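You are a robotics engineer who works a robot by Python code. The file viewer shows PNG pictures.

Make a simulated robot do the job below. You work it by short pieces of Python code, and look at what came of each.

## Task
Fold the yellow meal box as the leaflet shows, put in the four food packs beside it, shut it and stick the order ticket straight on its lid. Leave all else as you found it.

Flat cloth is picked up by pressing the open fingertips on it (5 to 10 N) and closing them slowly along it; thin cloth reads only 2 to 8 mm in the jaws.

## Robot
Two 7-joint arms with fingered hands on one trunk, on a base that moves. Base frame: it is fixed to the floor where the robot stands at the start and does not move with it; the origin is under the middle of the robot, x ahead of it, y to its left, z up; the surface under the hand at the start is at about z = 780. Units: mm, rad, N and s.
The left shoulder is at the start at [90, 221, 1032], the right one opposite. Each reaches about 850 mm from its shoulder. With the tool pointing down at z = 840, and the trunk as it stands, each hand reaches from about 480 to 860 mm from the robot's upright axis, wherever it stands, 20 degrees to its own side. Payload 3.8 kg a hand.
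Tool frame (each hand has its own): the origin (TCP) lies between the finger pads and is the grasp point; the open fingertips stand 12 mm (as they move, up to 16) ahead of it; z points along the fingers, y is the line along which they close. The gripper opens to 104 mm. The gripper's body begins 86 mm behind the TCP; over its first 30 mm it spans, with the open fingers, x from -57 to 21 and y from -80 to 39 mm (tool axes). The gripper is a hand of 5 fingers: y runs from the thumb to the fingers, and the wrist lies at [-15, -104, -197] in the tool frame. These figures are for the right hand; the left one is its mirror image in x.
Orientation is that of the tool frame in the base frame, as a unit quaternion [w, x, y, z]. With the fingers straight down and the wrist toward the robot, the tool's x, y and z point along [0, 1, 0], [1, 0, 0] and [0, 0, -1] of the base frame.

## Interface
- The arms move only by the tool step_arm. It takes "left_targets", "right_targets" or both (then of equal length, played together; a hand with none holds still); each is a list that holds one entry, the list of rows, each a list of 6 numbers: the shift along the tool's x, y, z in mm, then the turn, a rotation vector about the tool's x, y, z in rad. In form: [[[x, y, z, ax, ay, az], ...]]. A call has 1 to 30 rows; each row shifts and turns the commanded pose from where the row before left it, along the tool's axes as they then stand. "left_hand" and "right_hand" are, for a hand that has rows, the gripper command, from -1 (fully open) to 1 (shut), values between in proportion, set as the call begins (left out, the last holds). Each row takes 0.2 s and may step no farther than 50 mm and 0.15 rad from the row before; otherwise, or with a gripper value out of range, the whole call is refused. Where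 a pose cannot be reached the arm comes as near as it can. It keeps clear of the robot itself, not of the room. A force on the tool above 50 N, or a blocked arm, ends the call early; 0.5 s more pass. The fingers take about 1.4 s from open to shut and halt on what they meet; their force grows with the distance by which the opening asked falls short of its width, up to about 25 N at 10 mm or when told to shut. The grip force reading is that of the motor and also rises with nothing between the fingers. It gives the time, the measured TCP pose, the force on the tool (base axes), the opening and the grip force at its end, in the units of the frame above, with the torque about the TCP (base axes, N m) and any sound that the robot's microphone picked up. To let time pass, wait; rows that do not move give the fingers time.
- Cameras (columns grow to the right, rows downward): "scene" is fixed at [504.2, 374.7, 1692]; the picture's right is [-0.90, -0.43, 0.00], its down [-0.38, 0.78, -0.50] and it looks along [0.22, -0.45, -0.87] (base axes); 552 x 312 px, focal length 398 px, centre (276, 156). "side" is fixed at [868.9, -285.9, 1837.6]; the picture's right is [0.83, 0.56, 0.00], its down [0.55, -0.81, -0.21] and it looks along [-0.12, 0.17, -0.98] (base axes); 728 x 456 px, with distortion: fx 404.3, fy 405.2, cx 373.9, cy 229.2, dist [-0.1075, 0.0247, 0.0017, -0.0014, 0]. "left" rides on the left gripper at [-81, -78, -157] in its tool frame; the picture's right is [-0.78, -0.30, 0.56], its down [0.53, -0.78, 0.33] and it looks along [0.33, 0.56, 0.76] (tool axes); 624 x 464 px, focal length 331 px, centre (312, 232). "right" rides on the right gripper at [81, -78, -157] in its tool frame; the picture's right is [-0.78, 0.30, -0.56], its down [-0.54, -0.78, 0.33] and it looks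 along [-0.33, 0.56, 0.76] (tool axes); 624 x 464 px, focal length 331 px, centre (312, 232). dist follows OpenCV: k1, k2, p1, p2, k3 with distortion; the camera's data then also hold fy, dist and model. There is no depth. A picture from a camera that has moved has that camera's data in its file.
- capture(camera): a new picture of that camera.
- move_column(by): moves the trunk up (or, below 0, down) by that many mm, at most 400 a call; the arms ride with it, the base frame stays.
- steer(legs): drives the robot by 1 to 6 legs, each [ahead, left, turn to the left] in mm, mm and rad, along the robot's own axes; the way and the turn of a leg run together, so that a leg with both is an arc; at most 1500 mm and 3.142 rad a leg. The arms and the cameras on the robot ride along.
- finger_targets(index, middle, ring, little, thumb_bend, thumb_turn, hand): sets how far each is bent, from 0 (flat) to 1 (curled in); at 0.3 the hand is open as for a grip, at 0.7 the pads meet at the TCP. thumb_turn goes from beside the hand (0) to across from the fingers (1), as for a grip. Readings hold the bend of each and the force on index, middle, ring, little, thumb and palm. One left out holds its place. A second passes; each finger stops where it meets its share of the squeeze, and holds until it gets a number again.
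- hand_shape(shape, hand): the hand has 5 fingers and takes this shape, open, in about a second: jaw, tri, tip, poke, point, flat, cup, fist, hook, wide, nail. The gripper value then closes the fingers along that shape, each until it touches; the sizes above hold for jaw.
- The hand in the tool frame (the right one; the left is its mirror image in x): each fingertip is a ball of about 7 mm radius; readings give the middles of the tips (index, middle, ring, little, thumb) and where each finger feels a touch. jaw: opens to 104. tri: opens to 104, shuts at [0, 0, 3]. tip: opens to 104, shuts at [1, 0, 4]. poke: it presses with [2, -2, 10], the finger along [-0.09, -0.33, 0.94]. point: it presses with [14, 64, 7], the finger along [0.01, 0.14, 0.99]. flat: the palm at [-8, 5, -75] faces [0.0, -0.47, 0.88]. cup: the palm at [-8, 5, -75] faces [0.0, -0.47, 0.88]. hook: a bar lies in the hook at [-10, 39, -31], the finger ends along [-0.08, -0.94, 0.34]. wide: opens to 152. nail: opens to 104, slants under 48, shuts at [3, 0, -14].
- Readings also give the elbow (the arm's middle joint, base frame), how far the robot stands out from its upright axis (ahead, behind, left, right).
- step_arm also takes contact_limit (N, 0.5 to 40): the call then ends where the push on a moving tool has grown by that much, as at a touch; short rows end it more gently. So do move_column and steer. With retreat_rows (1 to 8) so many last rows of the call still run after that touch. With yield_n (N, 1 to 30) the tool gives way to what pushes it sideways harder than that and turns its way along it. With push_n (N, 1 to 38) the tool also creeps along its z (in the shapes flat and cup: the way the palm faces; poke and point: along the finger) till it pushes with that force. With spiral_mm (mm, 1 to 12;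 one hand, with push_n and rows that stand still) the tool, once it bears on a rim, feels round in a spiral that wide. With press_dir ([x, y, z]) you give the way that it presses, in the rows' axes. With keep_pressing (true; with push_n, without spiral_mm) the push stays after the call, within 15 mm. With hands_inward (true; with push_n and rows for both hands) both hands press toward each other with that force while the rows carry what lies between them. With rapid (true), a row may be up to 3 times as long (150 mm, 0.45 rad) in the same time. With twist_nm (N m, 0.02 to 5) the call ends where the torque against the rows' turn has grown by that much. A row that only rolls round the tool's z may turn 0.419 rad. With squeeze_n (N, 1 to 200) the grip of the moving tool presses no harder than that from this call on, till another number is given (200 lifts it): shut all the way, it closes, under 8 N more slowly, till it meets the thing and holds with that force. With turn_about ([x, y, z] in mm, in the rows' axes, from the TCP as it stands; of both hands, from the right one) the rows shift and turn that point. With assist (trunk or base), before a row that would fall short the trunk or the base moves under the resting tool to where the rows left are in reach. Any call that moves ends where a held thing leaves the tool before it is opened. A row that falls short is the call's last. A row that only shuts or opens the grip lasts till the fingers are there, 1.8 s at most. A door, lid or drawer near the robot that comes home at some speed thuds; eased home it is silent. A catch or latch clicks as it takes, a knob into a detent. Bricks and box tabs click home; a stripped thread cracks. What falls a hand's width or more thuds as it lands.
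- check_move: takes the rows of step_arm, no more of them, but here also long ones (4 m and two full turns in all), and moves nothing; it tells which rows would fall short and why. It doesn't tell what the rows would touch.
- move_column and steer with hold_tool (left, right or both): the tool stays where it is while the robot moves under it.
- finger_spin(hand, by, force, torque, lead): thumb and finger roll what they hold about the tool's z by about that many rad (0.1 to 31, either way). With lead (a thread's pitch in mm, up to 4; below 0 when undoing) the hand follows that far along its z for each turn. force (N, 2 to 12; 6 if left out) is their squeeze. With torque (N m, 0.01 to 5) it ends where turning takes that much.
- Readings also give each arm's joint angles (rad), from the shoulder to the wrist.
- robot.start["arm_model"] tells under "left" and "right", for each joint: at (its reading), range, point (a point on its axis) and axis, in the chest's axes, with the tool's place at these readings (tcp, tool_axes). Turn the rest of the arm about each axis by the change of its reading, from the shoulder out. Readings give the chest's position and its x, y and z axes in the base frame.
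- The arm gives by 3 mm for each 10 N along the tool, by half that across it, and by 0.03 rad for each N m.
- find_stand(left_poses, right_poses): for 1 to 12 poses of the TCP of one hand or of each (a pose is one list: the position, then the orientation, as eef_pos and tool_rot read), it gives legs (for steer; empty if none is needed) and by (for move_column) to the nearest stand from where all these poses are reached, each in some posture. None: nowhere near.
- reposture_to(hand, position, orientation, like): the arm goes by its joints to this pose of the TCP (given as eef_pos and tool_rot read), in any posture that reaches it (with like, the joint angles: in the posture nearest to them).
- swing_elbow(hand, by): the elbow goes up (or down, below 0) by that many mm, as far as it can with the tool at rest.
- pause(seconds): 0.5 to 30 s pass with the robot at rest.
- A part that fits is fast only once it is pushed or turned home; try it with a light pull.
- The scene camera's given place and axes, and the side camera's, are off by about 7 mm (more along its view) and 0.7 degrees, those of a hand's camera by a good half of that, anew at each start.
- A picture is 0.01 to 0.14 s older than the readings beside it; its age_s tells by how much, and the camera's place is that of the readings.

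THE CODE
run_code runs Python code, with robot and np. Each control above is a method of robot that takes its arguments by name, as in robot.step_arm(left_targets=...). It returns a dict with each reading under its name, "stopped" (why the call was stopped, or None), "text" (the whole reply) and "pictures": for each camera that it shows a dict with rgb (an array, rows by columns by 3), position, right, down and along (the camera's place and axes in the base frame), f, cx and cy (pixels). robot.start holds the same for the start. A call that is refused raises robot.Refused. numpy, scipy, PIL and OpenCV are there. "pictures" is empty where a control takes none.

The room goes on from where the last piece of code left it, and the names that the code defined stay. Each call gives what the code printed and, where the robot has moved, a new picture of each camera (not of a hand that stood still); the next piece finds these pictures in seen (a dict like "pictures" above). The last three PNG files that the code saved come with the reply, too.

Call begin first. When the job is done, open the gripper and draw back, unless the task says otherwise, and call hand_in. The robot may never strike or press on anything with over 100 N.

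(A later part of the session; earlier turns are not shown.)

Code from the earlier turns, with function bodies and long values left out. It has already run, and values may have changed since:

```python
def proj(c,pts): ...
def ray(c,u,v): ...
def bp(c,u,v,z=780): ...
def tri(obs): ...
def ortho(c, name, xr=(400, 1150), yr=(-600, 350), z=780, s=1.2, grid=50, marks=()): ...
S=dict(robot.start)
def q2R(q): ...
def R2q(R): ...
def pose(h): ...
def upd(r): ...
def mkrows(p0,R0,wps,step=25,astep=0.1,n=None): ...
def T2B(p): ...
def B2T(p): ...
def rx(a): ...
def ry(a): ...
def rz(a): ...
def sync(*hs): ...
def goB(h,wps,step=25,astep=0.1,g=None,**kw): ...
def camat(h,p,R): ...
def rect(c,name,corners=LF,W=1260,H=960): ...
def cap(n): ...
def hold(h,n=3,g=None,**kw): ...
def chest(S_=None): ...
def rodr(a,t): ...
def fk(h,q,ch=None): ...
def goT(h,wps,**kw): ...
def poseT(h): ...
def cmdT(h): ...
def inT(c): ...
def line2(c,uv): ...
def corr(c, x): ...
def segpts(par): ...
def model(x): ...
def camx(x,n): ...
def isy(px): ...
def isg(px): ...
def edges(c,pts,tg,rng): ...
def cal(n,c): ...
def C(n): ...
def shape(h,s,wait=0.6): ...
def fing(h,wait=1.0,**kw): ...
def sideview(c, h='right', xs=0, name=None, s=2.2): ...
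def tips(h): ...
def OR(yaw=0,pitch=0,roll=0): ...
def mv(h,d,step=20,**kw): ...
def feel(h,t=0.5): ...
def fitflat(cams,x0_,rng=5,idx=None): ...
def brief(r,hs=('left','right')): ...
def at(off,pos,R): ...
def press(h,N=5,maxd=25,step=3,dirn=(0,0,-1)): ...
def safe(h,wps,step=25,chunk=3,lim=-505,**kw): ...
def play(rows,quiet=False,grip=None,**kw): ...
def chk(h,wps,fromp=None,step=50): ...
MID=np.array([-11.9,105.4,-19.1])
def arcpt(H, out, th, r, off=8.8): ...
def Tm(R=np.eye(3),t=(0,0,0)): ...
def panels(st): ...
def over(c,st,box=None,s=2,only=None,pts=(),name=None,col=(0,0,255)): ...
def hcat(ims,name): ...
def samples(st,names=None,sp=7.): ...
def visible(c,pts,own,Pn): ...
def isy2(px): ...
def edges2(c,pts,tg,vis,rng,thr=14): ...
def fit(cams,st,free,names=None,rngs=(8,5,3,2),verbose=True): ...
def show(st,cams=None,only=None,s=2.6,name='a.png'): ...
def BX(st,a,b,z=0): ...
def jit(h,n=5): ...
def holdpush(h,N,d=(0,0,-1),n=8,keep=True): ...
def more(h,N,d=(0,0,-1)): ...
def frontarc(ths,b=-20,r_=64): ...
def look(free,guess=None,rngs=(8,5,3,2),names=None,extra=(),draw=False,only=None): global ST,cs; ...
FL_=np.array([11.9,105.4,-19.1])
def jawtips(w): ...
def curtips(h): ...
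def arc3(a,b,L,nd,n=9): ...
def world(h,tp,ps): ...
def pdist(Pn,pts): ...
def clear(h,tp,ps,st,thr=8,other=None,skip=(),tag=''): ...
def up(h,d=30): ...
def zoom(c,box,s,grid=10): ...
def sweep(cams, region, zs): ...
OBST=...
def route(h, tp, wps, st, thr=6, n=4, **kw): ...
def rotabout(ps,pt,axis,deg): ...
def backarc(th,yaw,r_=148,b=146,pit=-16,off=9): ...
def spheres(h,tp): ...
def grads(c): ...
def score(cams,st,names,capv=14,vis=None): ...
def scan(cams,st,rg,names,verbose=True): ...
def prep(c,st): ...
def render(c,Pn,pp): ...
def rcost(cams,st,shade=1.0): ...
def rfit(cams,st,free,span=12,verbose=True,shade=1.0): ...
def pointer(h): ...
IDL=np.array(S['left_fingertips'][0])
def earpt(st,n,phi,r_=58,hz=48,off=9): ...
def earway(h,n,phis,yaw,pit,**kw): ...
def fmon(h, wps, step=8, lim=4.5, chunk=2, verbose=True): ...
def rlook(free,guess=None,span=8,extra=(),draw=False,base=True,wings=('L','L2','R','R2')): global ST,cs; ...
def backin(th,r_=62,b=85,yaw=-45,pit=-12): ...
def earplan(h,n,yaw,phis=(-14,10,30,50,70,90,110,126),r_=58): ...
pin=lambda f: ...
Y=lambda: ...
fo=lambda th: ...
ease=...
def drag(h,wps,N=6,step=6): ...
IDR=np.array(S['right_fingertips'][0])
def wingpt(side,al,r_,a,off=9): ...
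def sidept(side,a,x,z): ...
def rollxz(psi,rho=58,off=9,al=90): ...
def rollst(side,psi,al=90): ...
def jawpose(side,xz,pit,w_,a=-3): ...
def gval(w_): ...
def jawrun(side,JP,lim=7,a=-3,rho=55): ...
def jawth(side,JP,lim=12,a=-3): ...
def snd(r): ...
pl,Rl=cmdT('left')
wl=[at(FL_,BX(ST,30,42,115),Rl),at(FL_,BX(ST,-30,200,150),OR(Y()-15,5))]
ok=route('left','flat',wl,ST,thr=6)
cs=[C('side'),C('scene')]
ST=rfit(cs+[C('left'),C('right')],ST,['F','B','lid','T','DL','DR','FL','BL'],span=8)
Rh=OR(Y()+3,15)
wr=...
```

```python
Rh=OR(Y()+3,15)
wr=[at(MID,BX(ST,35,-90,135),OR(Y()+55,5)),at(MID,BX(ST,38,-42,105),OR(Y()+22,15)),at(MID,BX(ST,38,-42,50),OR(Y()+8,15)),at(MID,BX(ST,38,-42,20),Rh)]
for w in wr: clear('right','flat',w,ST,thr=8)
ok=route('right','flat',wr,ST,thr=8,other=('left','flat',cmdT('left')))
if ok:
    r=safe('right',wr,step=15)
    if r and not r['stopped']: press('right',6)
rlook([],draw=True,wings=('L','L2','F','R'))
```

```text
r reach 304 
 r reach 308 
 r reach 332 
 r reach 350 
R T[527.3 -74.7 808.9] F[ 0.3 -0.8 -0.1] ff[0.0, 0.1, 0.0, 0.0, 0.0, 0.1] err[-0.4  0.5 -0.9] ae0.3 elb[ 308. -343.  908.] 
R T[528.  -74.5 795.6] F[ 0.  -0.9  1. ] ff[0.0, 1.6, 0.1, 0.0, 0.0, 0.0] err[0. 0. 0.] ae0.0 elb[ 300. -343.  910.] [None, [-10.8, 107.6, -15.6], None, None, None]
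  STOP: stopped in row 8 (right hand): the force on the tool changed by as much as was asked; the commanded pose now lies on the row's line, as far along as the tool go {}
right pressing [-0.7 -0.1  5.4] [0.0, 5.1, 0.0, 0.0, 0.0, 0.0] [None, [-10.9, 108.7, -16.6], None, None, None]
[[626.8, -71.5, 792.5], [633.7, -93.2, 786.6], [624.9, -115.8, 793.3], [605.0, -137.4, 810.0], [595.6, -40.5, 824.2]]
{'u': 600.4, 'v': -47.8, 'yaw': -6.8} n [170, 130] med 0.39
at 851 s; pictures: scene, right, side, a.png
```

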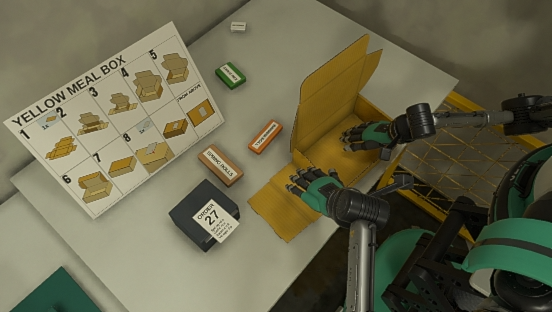

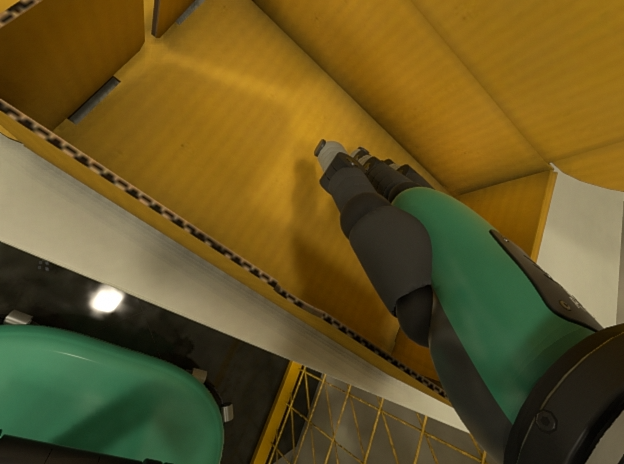

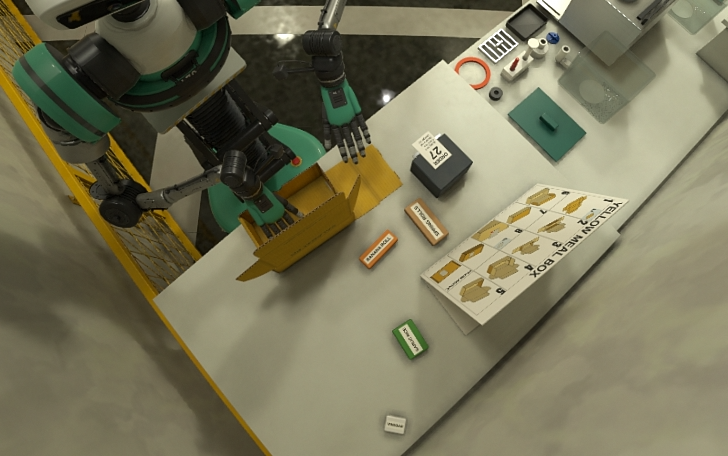

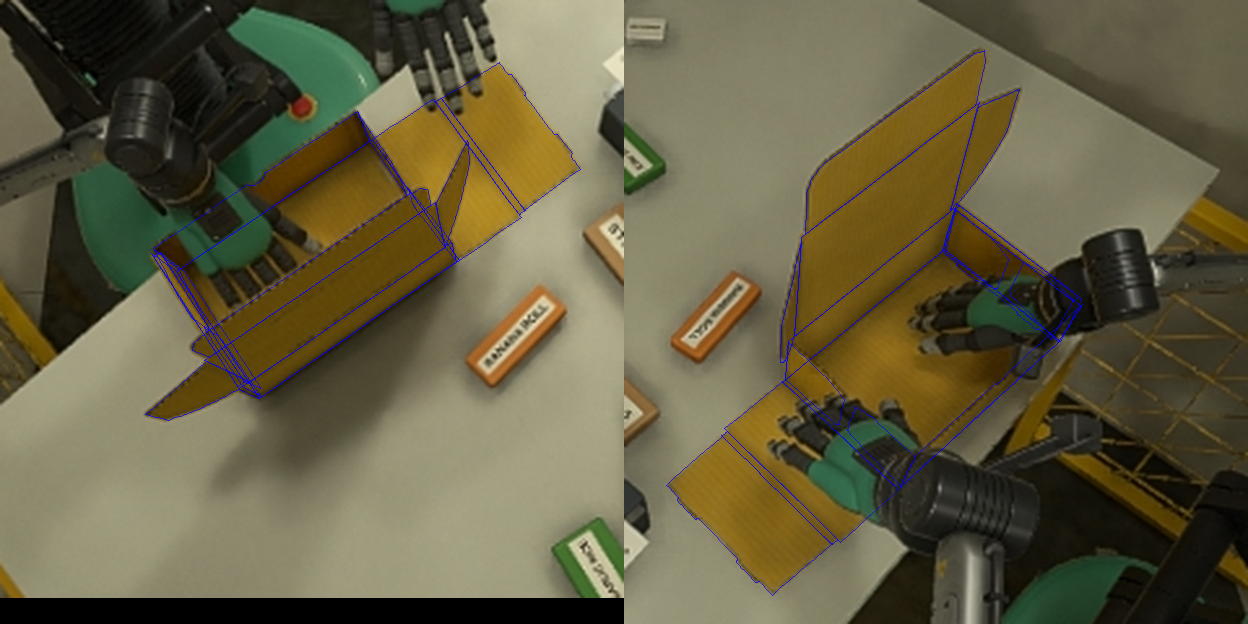

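```python
more('right',18)
pointer('left'); IDL=np.array(S['left_fingertips'][0]); print(IDL)
for ya,pi in [(-20,0),(-35,0),(-20,10),(-40,-10),(-10,15),(0,20)]:
    Rl=OR(Y()+ya,pi)
    for a_ in (25,110):
        clear('left',curtips('left'),at(IDL,BX(ST,a_,162,142),Rl),ST,thr=8,tag=f'{ya},{pi},{a_}',skip=('DL',))
```

```text
right pressing [-3.4 -0.3 16.2] [0.0, 16.0, 0.0, 0.1, 0.0, 0.0]
left [0.0, 1.0, 1.0, 1.0, 0.98, 0.87] [[-11.6, 95.5, -23.8], [9.4, -7.2, -56.8], [24.7, -9.8, -62.9], [37.5, -10.3, -65.9], [-17.6, 30.8, -27.6]]
[-11.6  95.5 -23.8]
-20,0,25 l reach 297 
-20,0,110 l reach 379 
-35,0,25 l reach 337 
-35,0,110 l reach 417 
-20,10,25 l reach 319 
-20,10,110 l reach 403 
-40,-10,25 l reach 350 
-40,-10,110 l reach 426 
-10,15,25 l reach 320 
-10,15,110 l reach 405 
0,20,25 l reach 331 
0,20,110 l reach 416
at 864 s; pictures: scene, right, left, side
```

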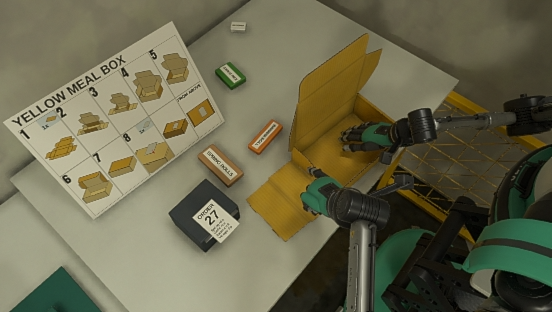

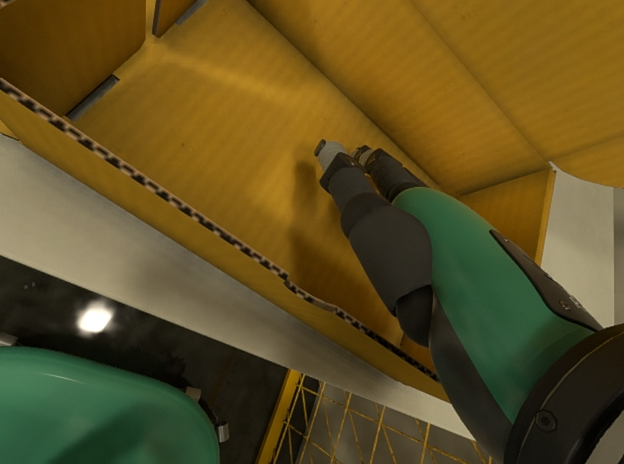

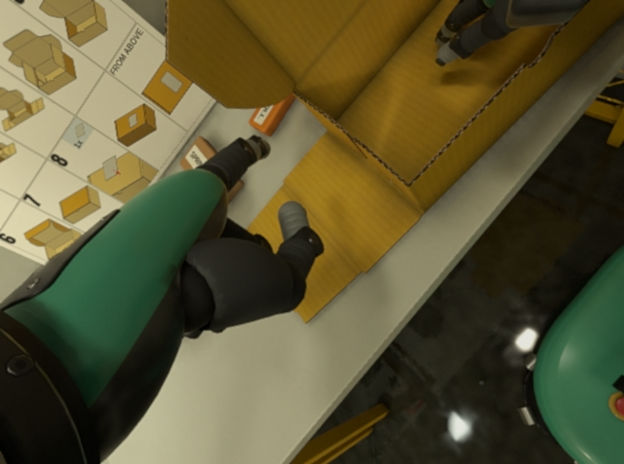

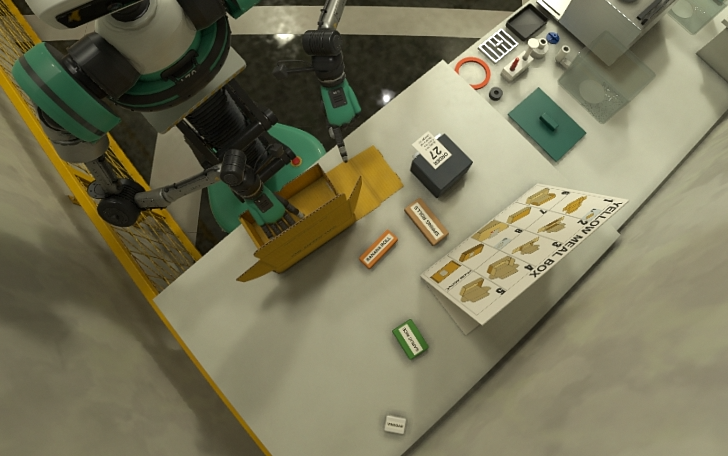

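```python
rlook([],wings=('L','L2','F','R'))
Rl=OR(Y()-20,0)
w=[at(IDL,BX(ST,20,158,142),Rl)]
if route('left',curtips('left'),w,ST,thr=6): 
    goT('left',w,step=15)
    fmon('left',[at(IDL,BX(ST,55,161,142),Rl),at(IDL,BX(ST,90,164,140),Rl)],step=6,lim=6)
rlook(['lid','DL'],guess=dict(lid=-8,DL=10),span=14,extra=('left',),draw=True,wings=('L','L2','F','R'))
```

```text
{'u': 603.3, 'v': -47.8, 'yaw': -7.2} n [170, 143] med 0.4
L T[565.3 162.6 901.4] F[0.3 0.3 0.2] ff[0.0, 0.0, 0.0, 0.0, 0.1, 0.0] err[1.9 2.1 2.2] ae0.3 elb[ 264.  475. 1118.] 
left forces [0.1, 0.4, 0.4, 0.6, 0.8, 1.2]
{'u': 603.2, 'v': -47.7, 'yaw': -7.2} n [156, 133, 85] med 0.41
{'lid': -12.6, 'DL': -13.8}
at 871 s; pictures: scene, left, side, a.png
```

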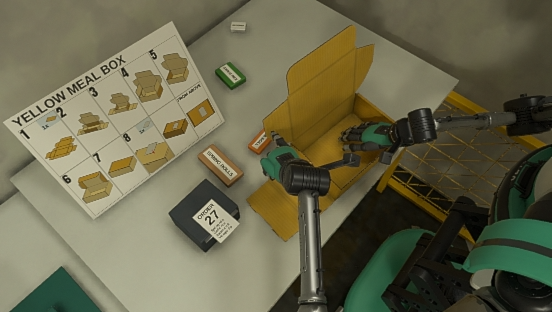

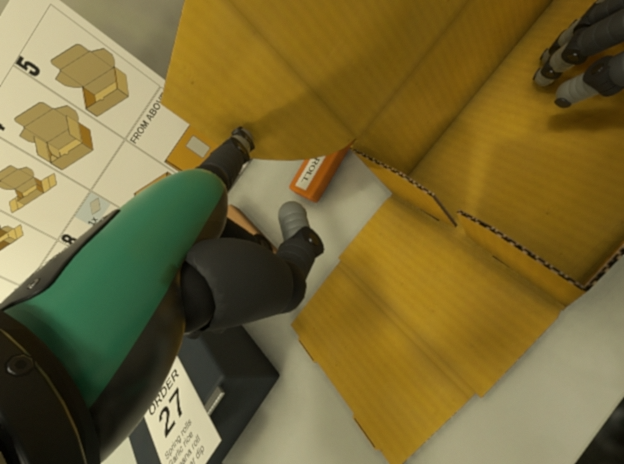

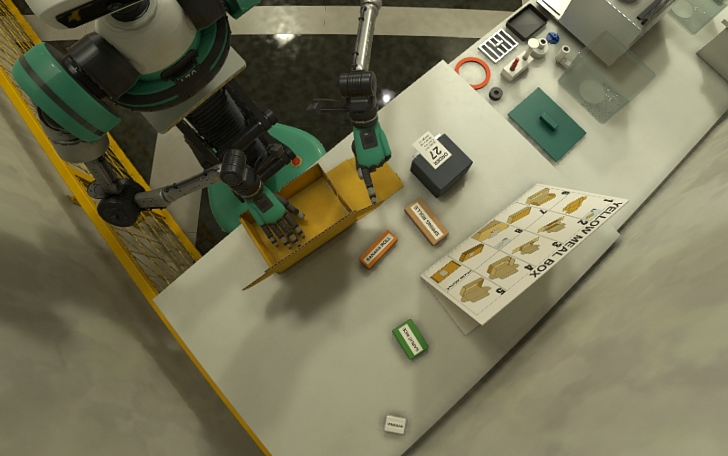

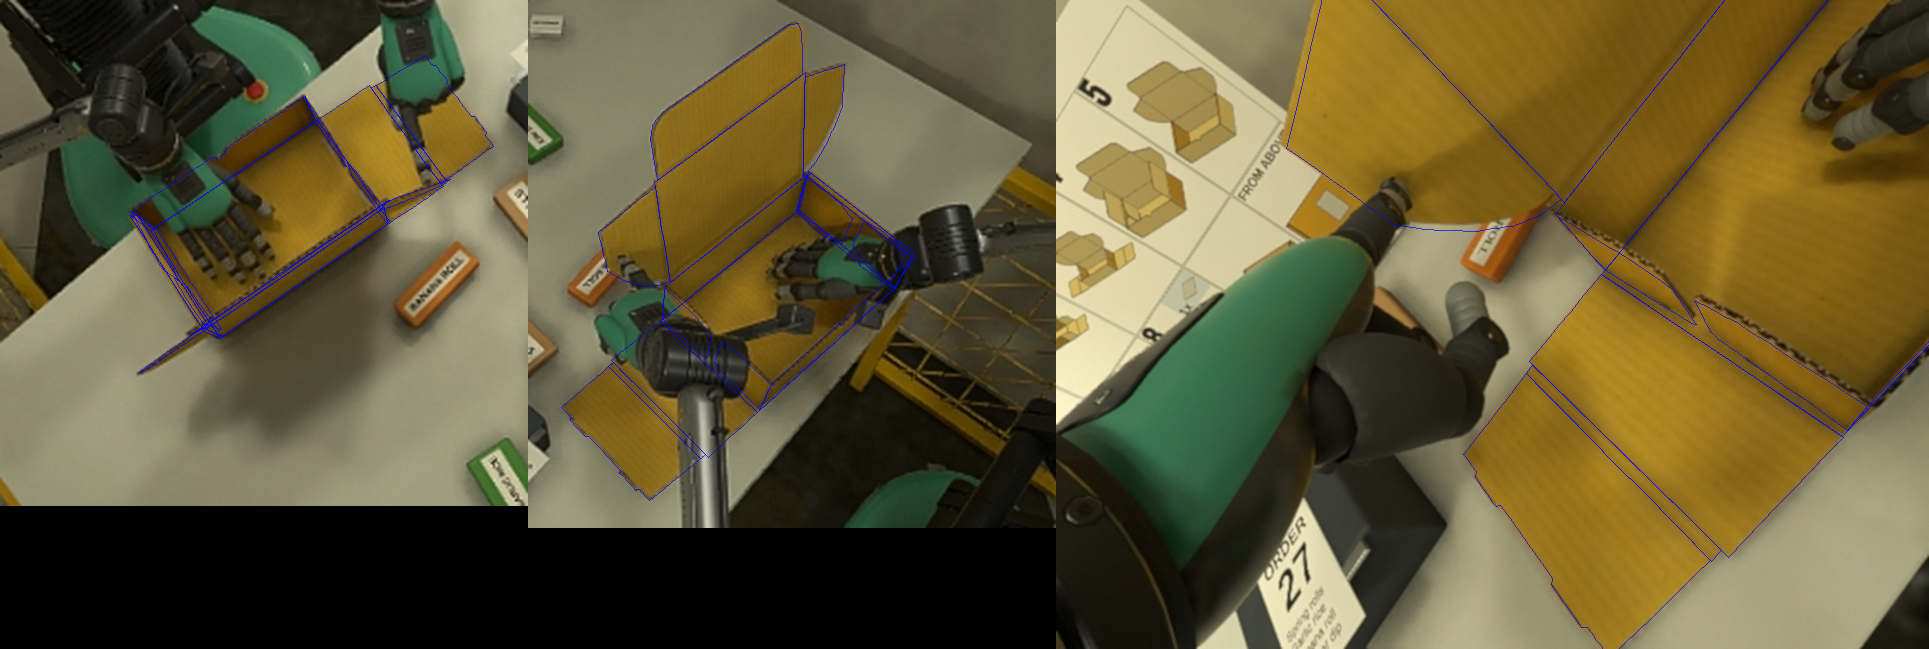

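```python
fmon('left',[at(IDL,BX(ST,113,159,138),Rl)],step=6,lim=6)
rlook(['lid','DL'],guess=dict(lid=-17,DL=-33),span=14,extra=('left',),wings=('L','L2','F','R'))
goT('left',[at(IDL,BX(ST,30,165,142),Rl)],step=10)
rlook(['lid','DL'],guess=dict(lid=-6,DL=5),span=14,extra=('left',),draw=True,wings=('L','L2','F','R'))
```

```text
left forces [1.1, 2.0]
{'u': 603.9, 'v': -48.3, 'yaw': -7.4} n [137, 139, 66] med 0.42
{'lid': -13.9, 'DL': -31.5}
L T[574.6 165.7 900.1] F[ 0.5  0.3 -0.1] ff[0.0, 0.0, 0.0, 0.0, 0.0, 0.1] err[-0.6  0.2  0.9] ae0.3 elb[ 270.  471. 1111.] 
{'u': 605.1, 'v': -48.2, 'yaw': -7.0} n [160, 133, 98] med 0.47
{'lid': -9.7, 'DL': -10.5}
at 875 s; pictures: scene, left, side, a.png
```

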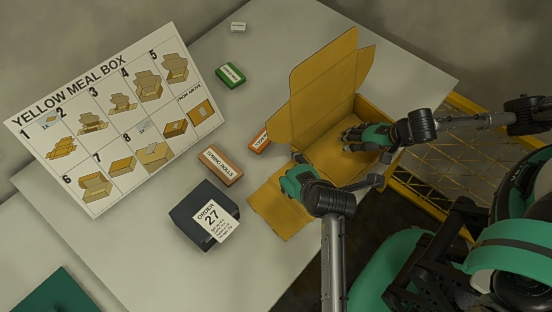

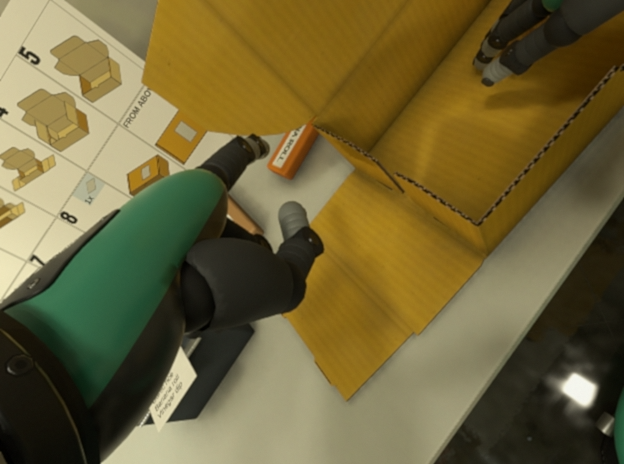

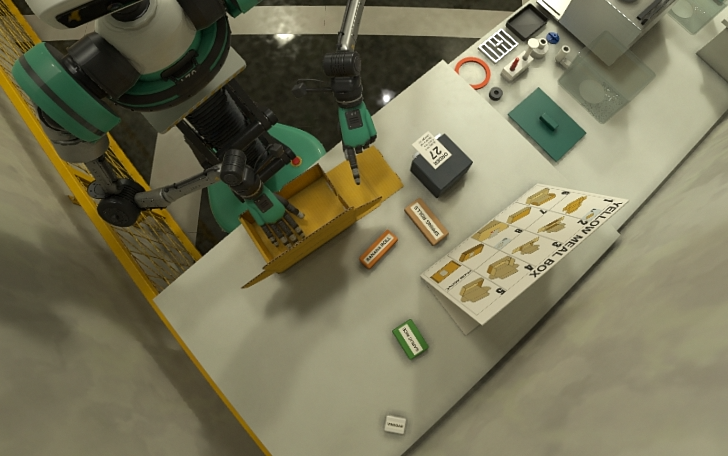

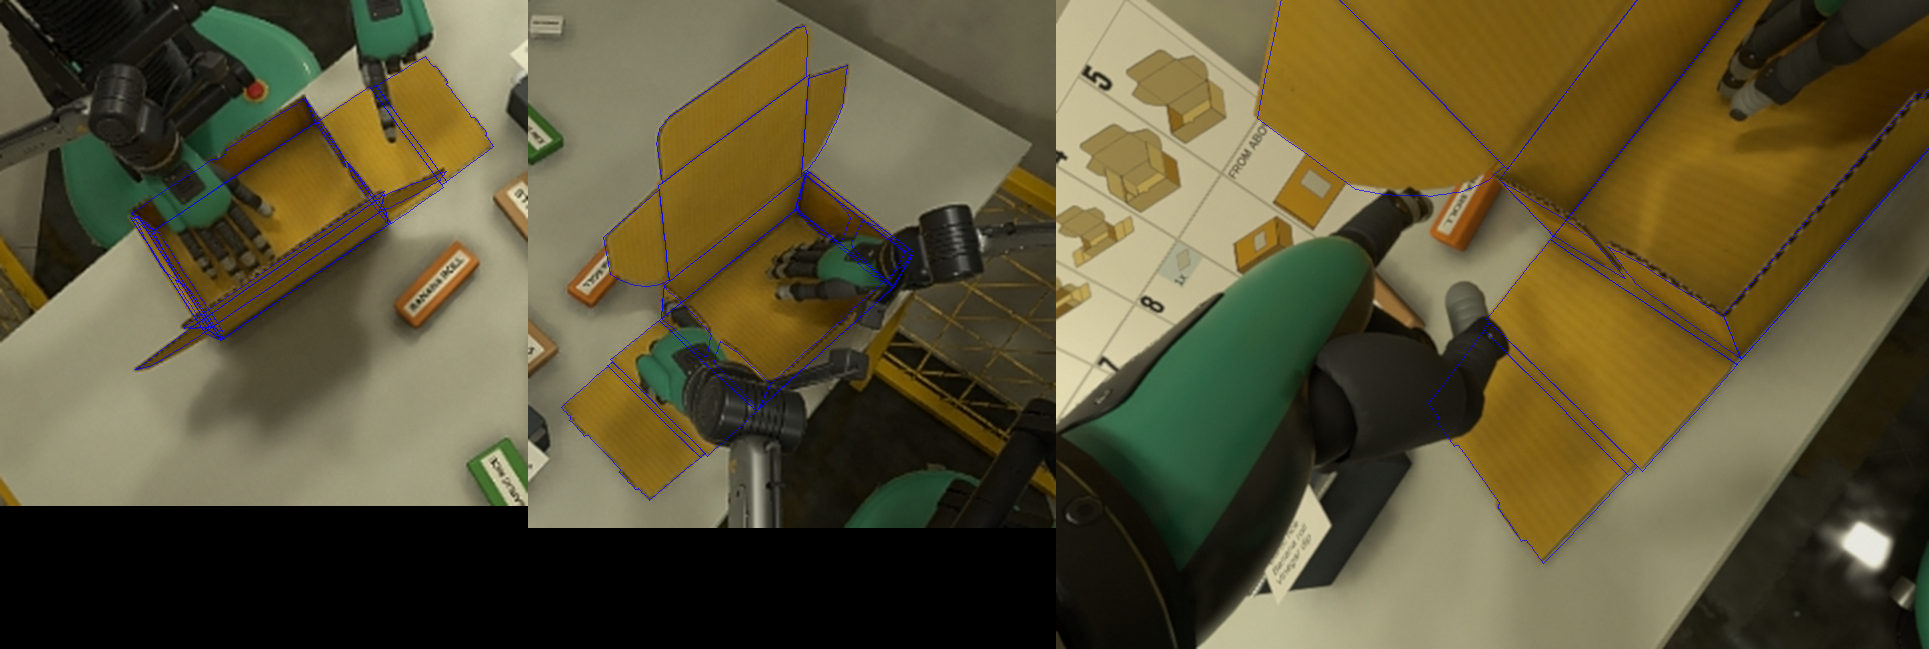

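```python
ease('right',6)
rlook([],wings=('L','L2','F','R'))
piv=tips('right')[1]; print(piv)
def rotST(st,piv,deg):
    p=piv+rz(deg)@(np.array([st['u'],st['v'],piv[2]])-piv); return dict(st,u=p[0],v=p[1],yaw=st['yaw']+deg)
st2=rotST(ST,piv,18.5); print(st2['u'],st2['v'],st2['yaw'],BX(st2,-74,284),BX(st2,-76,245),BX(st2,-80,123))
for d in (0,8,16):
    ps=rotabout(cmdT('right'),piv,[0,0,1],d)
    clear('right','flat',ps,ST,thr=15,tag=f'{d} now',skip=('base','table')); clear('right','flat',ps,st2,thr=15,tag=f'{d} then',skip=('base','table'))
Rl=OR(Y()-10,12)
p0=at(IDL,BX(ST,20,235,20),Rl)
print(route('left',curtips('left'),[at(IDL,BX(ST,20,225,90),Rl),p0,rotabout(p0,piv,[0,0,1],9),(rotabout(p0,piv,[0,0,1],18.5))],ST,thr=12))
```

```text
right eased to [1.26, 0.89, 4.8]
{'u': 600.1, 'v': -48.8, 'yaw': -7.4} n [164, 130] med 0.42
[634.5  -94.58 788.56]
587.305658174926 -62.05031358939327 11.063944691464993 [460.18 202.47 781.  ] [465.7  163.81 781.  ] [485.19  43.31 781.  ]
0 now r reach 357 F:t1:12
0 then r reach 357 
8 now r reach 348 F:t2:9
8 then r reach 348 
16 now r reach 342 F:t2:7 R1:l1:13 R2:l1:13
16 then r reach 342 F:t1:13
True
at 884 s; pictures: scene, right, side
```

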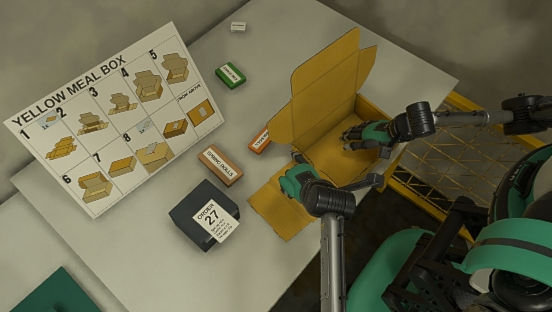

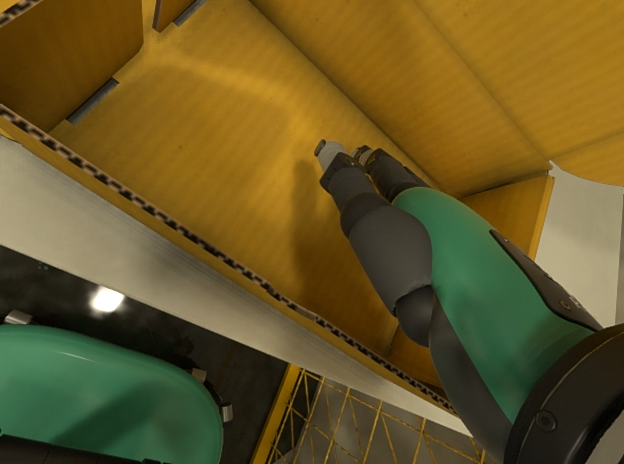

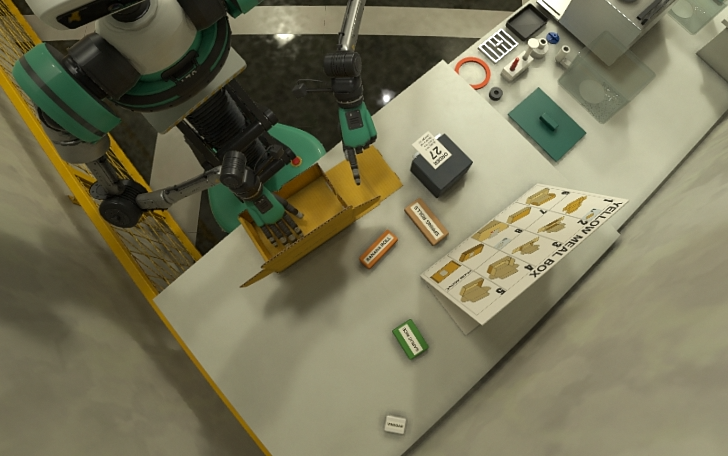

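```python
goT('left',[at(IDL,BX(ST,20,225,90),Rl),p0],step=20)
press('left',4)
pc=cmdT('left')
drag('left',[rotabout(pc,piv,[0,0,1],d) for d in (6,12,17.5)],N=6)
up('left',30)
ST=rotST(ST,piv,17)
cs=[C('side'),C('scene')]
ST=fit(cs,ST,['u','v','yaw'],names=['L','L2','F','R','T','lid','DL','DR'],rngs=(12,8,4,2))
show(ST,cs)
print(BX(ST,-74,284),BX(ST,-76,245))
```

```text
L T[561.2 224.3 797.4] F[-0.   0.1  0.3] ff[0.1, 0.0, 0.0, 0.0, 0.0, 0.0] err[ 1.3  2.1 -0.2] ae0.2 elb[ 268.  466. 1094.] 
L T[561.1 223.1 783.9] F[1.  0.2 2.3] ff[2.5, 0.0, 0.0, 0.1, 0.0, 0.0] err[0. 0. 0.] ae0.0 elb[ 268.  466. 1088.] [[-12.1, 97.3, -18.0], None, None, None, None]
  STOP: stopped in row 8 (left hand): the force on the tool changed by as much as was asked; the commanded pose now lies on the row's line, as far along as the tool got {}
left pressing [ 0.9 -0.6  4. ] [4.3, 0.0, 0.0, 0.0, 0.1, 0.0] [[-12.3, 97.5, -19.6], None, None, None, None]
[[651.8, 180.7, 787.0], [569.7, 230.3, 839.9], [571.8, 245.0, 845.4], [575.7, 257.1, 848.4], [590.5, 194.6, 803.0]]
L T[470.8 185.8 776.6] F[ 0.4 -0.   4.6] ff[4.4, 0.0, 0.0, 0.0, 0.0, 0.1] err[0. 0. 0.] ae0.0 elb[ 245.  471. 1089.] [[-13.2, 101.7, -26.5], None, None, None, None]
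{'u': 582.5, 'v': -57.3, 'yaw': 4.7} n [223, 261] med 0.52
[485.38 219.7  781.  ] [486.59 180.67 781.  ]
at 897 s; pictures: scene, left, side, a.png
```

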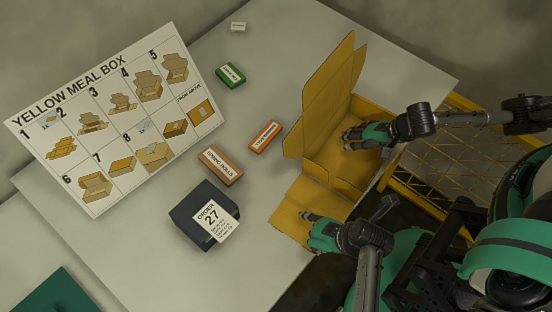

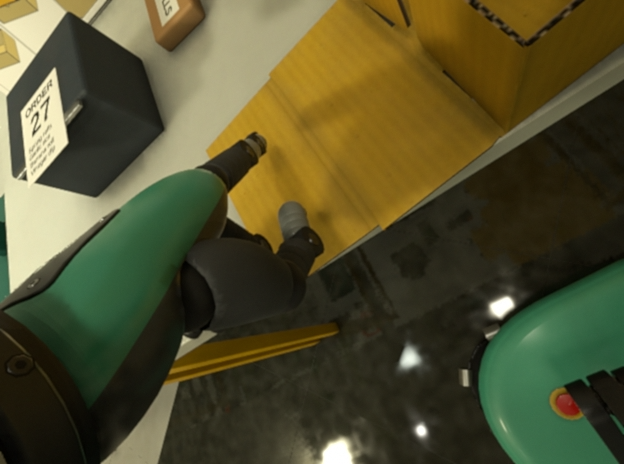

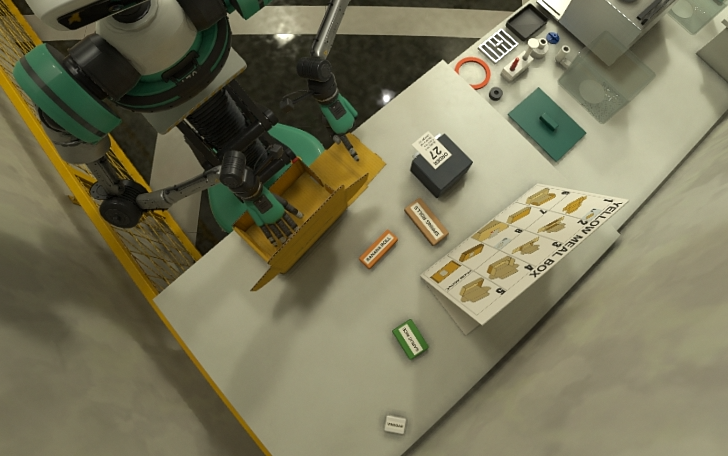

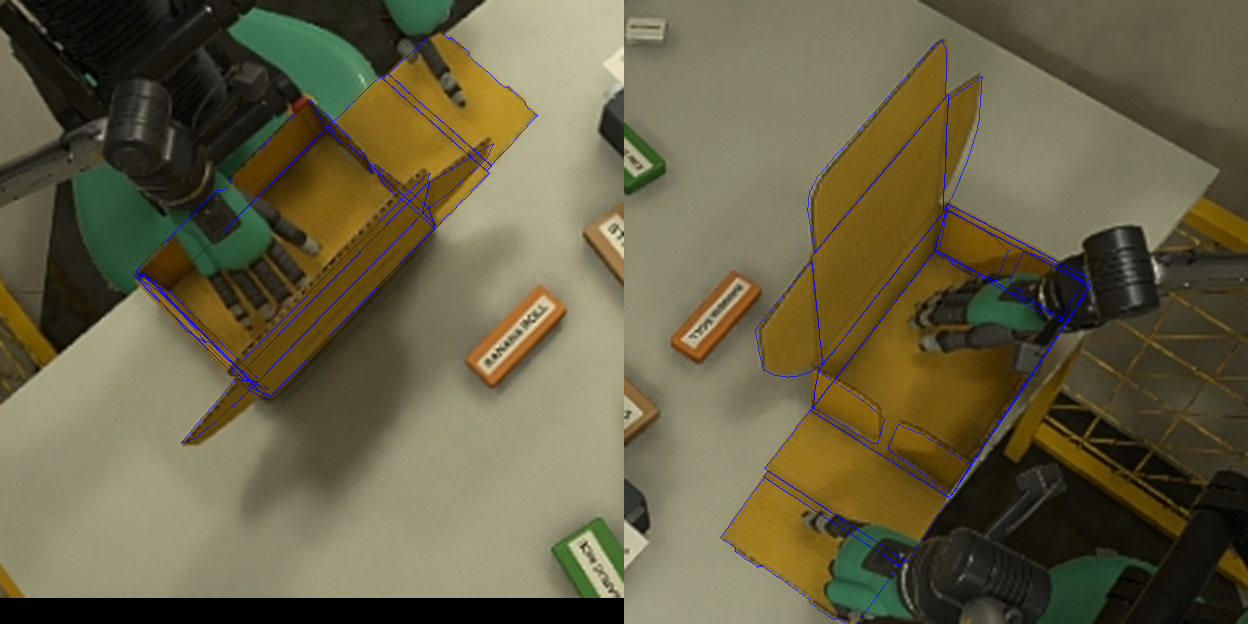

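```python
more('right',7)
piv=tips('right')[1]
p0=at(IDL,BX(ST,25,240,20),OR(Y()-10,12))
goT('left',[p0],step=15)
press('left',4)
pc=cmdT('left')
drag('left',[rotabout(pc,piv,[0,0,1],d) for d in (4,8)],N=6)
up('left',30)
ST=rotST(ST,piv,5)
cs=[C('side'),C('scene')]
ST=fit(cs,ST,['u','v','yaw'],names=['L','L2','F','R'],rngs=(12,8,4,2))
ST=rfit(cs+[C('left'),C('right')],ST,['F','B','lid','T','DL','DR','FL','BL'],span=8)
show(ST,cs)
print(BX(ST,-74,284),BX(ST,-76,245),(tips('right')-BX(ST,0,0))@rz(Y()))
```

```text
right pressing [ 1.9 -0.8  7.8] [0.1, 7.8, 0.0, 0.1, 0.0, 0.0]
L T[487.8 205.2 793.7] F[ 0.4 -0.4 -1.3] ff[0.0, 0.0, 0.0, 0.0, 0.1, 0.0] err[-2.9  0.6 -3.9] ae1.3 elb[ 242.  476. 1105.] 
L T[489.6 205.5 785.4] F[0.4 0.6 0.5] ff[1.3, 0.1, 0.0, 0.0, 0.0, 0.0] err[0. 0. 0.] ae0.0 elb[ 245.  474. 1105.] [[-12.7, 96.8, -18.0], None, None, None, None]
  STOP: stopped in row 6 (left hand): the force on the tool changed by as much as was asked; the commanded pose now lies on the row's line, as far along as the tool got {}
left pressing [1.2 0.3 4.3] [4.1, 0.1, 0.1, 0.0, 0.0, 0.0] [[-11.1, 97.6, -19.0], None, None, None, None]
[[586.4, 185.1, 787.7], [495.9, 215.1, 843.0], [494.9, 229.8, 848.5], [496.2, 242.6, 851.6], [523.0, 184.7, 805.4]]
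L T[449.8 182.5 782.6] F[1.1 0.1 5.1] ff[4.8, 0.1, 0.0, 0.0, 0.1, 0.0] err[0. 0. 0.] ae0.0 elb[ 242.  472. 1092.] [[-11.8, 99.5, -21.9], None, None, None, None]
L T[446.5 182.5 793. ] F[ 0.4 -0.3  0. ] ff[0.0, 0.0, 0.1, 0.0, 0.1, 0.1] err[0. 0. 0.] ae0.0 elb[ 240.  474. 1096.] 
  STOP: OUT OF REACH {'left hand out of reach, approached as far as the arm can': 'row 2 (row 2: joint 4 at its end (1 is at the shoulder); short by 17.0 mm and 0.0 rad)'}
{'u': 579.4, 'v': -63.5, 'yaw': 11.0} n [157, 151] med 0.4
{'F': 83.6, 'B': 86.9, 'lid': -3.8, 'T': 1.8, 'DL': -5.4, 'DR': -0.2, 'FL': 94.4, 'BL': 93.7}
[452.67 201.17 781.  ] [458.14 162.5  781.  ] [[ 47.25 -17.79  14.43]
 [ 51.91 -43.55   8.71]
 [ 37.08 -61.26  12.98]
 [ 12.82 -79.01  29.65]
 [ 22.11  17.94  43.41]]
at 912 s; pictures: scene, right, left, side, a.png
```

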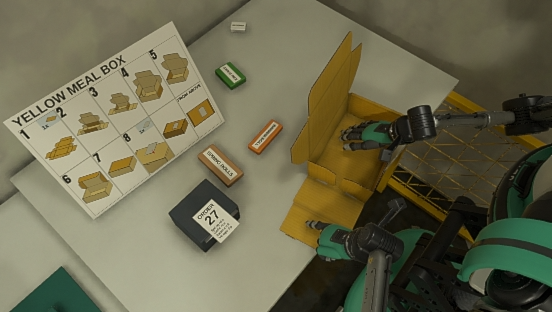

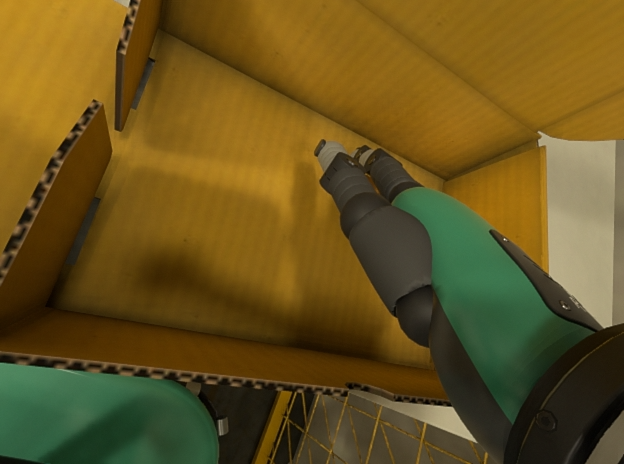

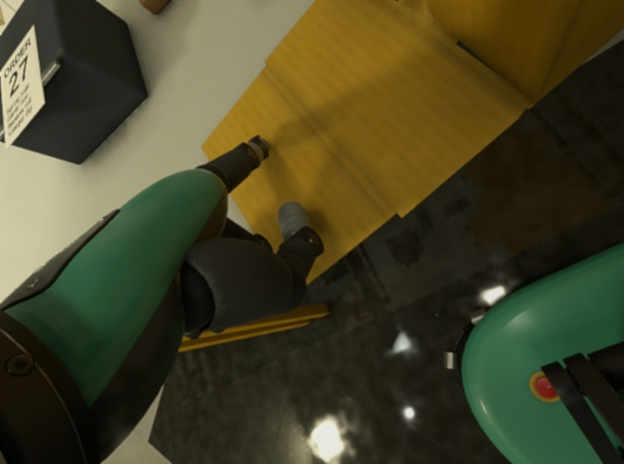

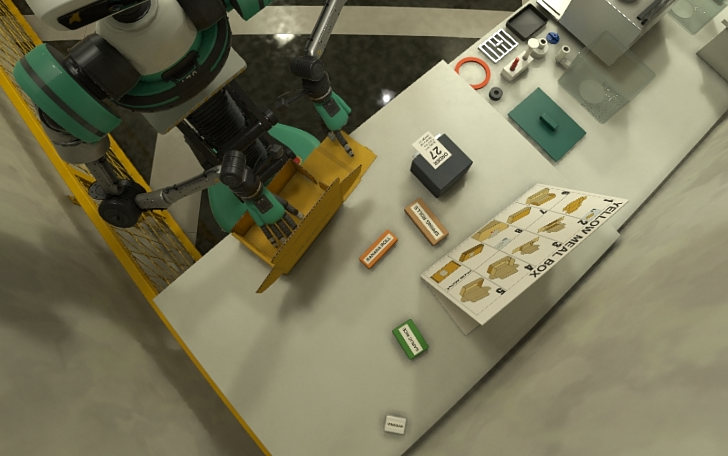

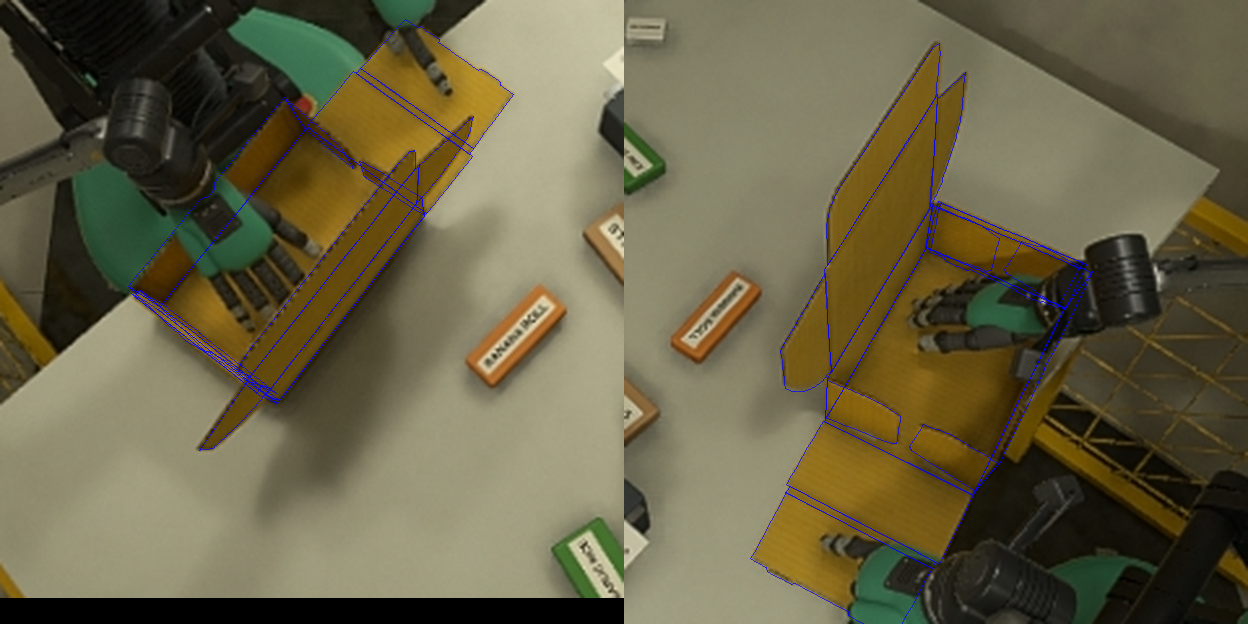

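```python
sync(); more('right',18)
rlook([],wings=('L','L2','F','R'))
tl=curtips('left'); oth=('right','flat',cmdT('right'))
R1=OR(-35,-24)
pu=wingpt('L',0,122,-58); print(pu)
under=np.array([pu[0],pu[1],765.])
w1=[at(IDL,BX(ST,0,262,25),OR(-25,8)),at(IDL,BX(ST,-50,300,40),OR(-45,-10)),at(IDL,BX(ST,-105,290,25),OR(-50,-24)),at(IDL,BX(ST,-105,270,-16),OR(-42,-24)),at(IDL,under,R1)]
for w in w1: clear('left',tl,w,ST,thr=10,other=oth)
print(route('left',tl,w1,ST,thr=6,other=oth))
arc=[(8,-58,-35,-24),(20,-50,-38,-24),(35,-45,-45,-24),(50,-40,-55,-22),(62,-35,-60,-20),(75,-30,-62,-20),(90,-30,-62,-20)]
for al,a_,ya,pi in arc:
    clear('left',tl,at(IDL,wingpt('L',al,122,a_),OR(ya,pi)),dict(ST,L=al),thr=10,other=oth,tag=al)
```

```text
right pressing [-3.9 -0.7 16.3] [0.0, 16.3, 0.0, 0.0, 0.0, 0.0]
{'u': 582.1, 'v': -63.5, 'yaw': 11.7} n [156, 157] med 0.4
[475.52 165.12 772.  ]
 l reach 269 
 l reach 326 
 l reach 369 
 l reach 376 
 l reach 366 L2:i5:-2
left near: {'L2': (-2.0, 'i5', np.float64(5.0))}
False
8 l reach 345 L2:i6:-5
20 l reach 331 L2:i8:-3
35 l reach 324 L2:i8:-3
50 l reach 326 L2:i8:-2
62 l reach 324 L2:i8:-2
75 l reach 321 L2:i8:-1
90 l reach 311 L2:i8:-1
at 921 s; pictures: scene, right, side
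```

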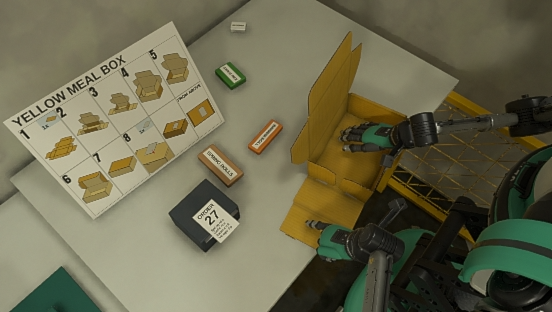

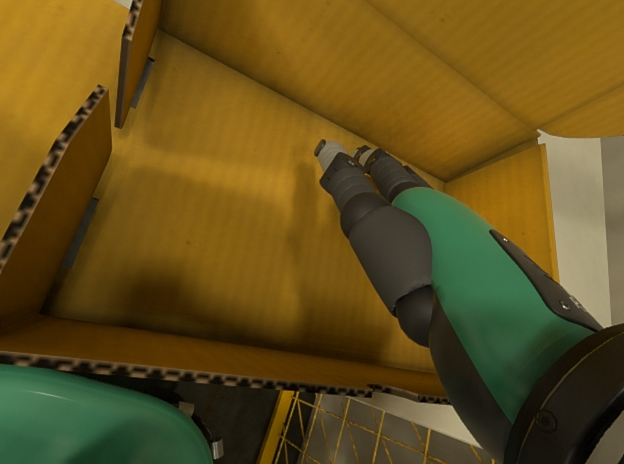

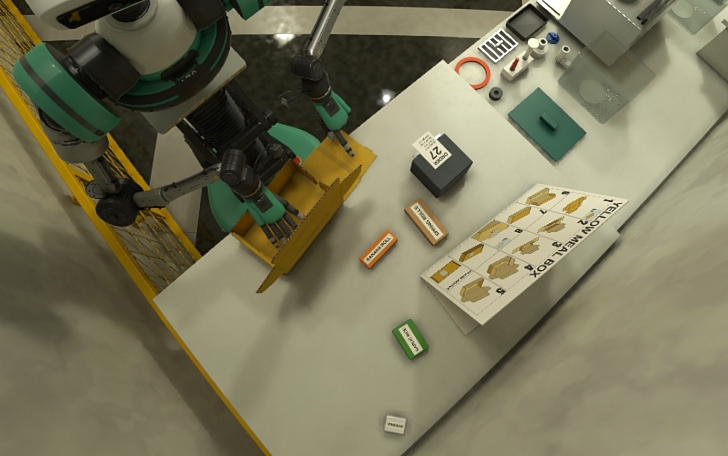

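```python
R1=OR(-35,-30); under=np.array([pu[0],pu[1],763.])
w1=[at(IDL,BX(ST,0,262,28),OR(-25,8)),at(IDL,BX(ST,-50,300,40),OR(-45,-10)),at(IDL,BX(ST,-105,290,25),OR(-50,-24)),at(IDL,BX(ST,-105,270,-18),OR(-42,-30)),at(IDL,under,R1)]
if route('left',tl,w1,ST,thr=3,other=oth):
    ok=fmon('left',w1,step=14,chunk=3)
    print(tips('left')[0])
    if ok:
        ok=fmon('left',[at(IDL,wingpt('L',al,122,a_),OR(ya,pi)) for al,a_,ya,pi in [(8,-58,-35,-28),(20,-50,-38,-26),(35,-45,-45,-24)]],step=8)
rlook(['L','L1'],guess=dict(L=35),span=10,extra=('left',),draw=True,wings=('F','R'))
```

```text
left forces [0.1, 0.0, 0.1, 0.0, 0.1, 0.1, 0.1, 0.1, 0.1]
[477.08 162.47 769.3 ]
left forces [0.6, 0.7, 1.0, 1.1, 0.6, 1.4, 0.8]
{'u': 583.0, 'v': -63.8, 'yaw': 11.0} n [81, 67, 35] med 0.37
{'L': 30.2, 'L1': 3.2}
at 938 s; pictures: scene, left, side, a.png
```

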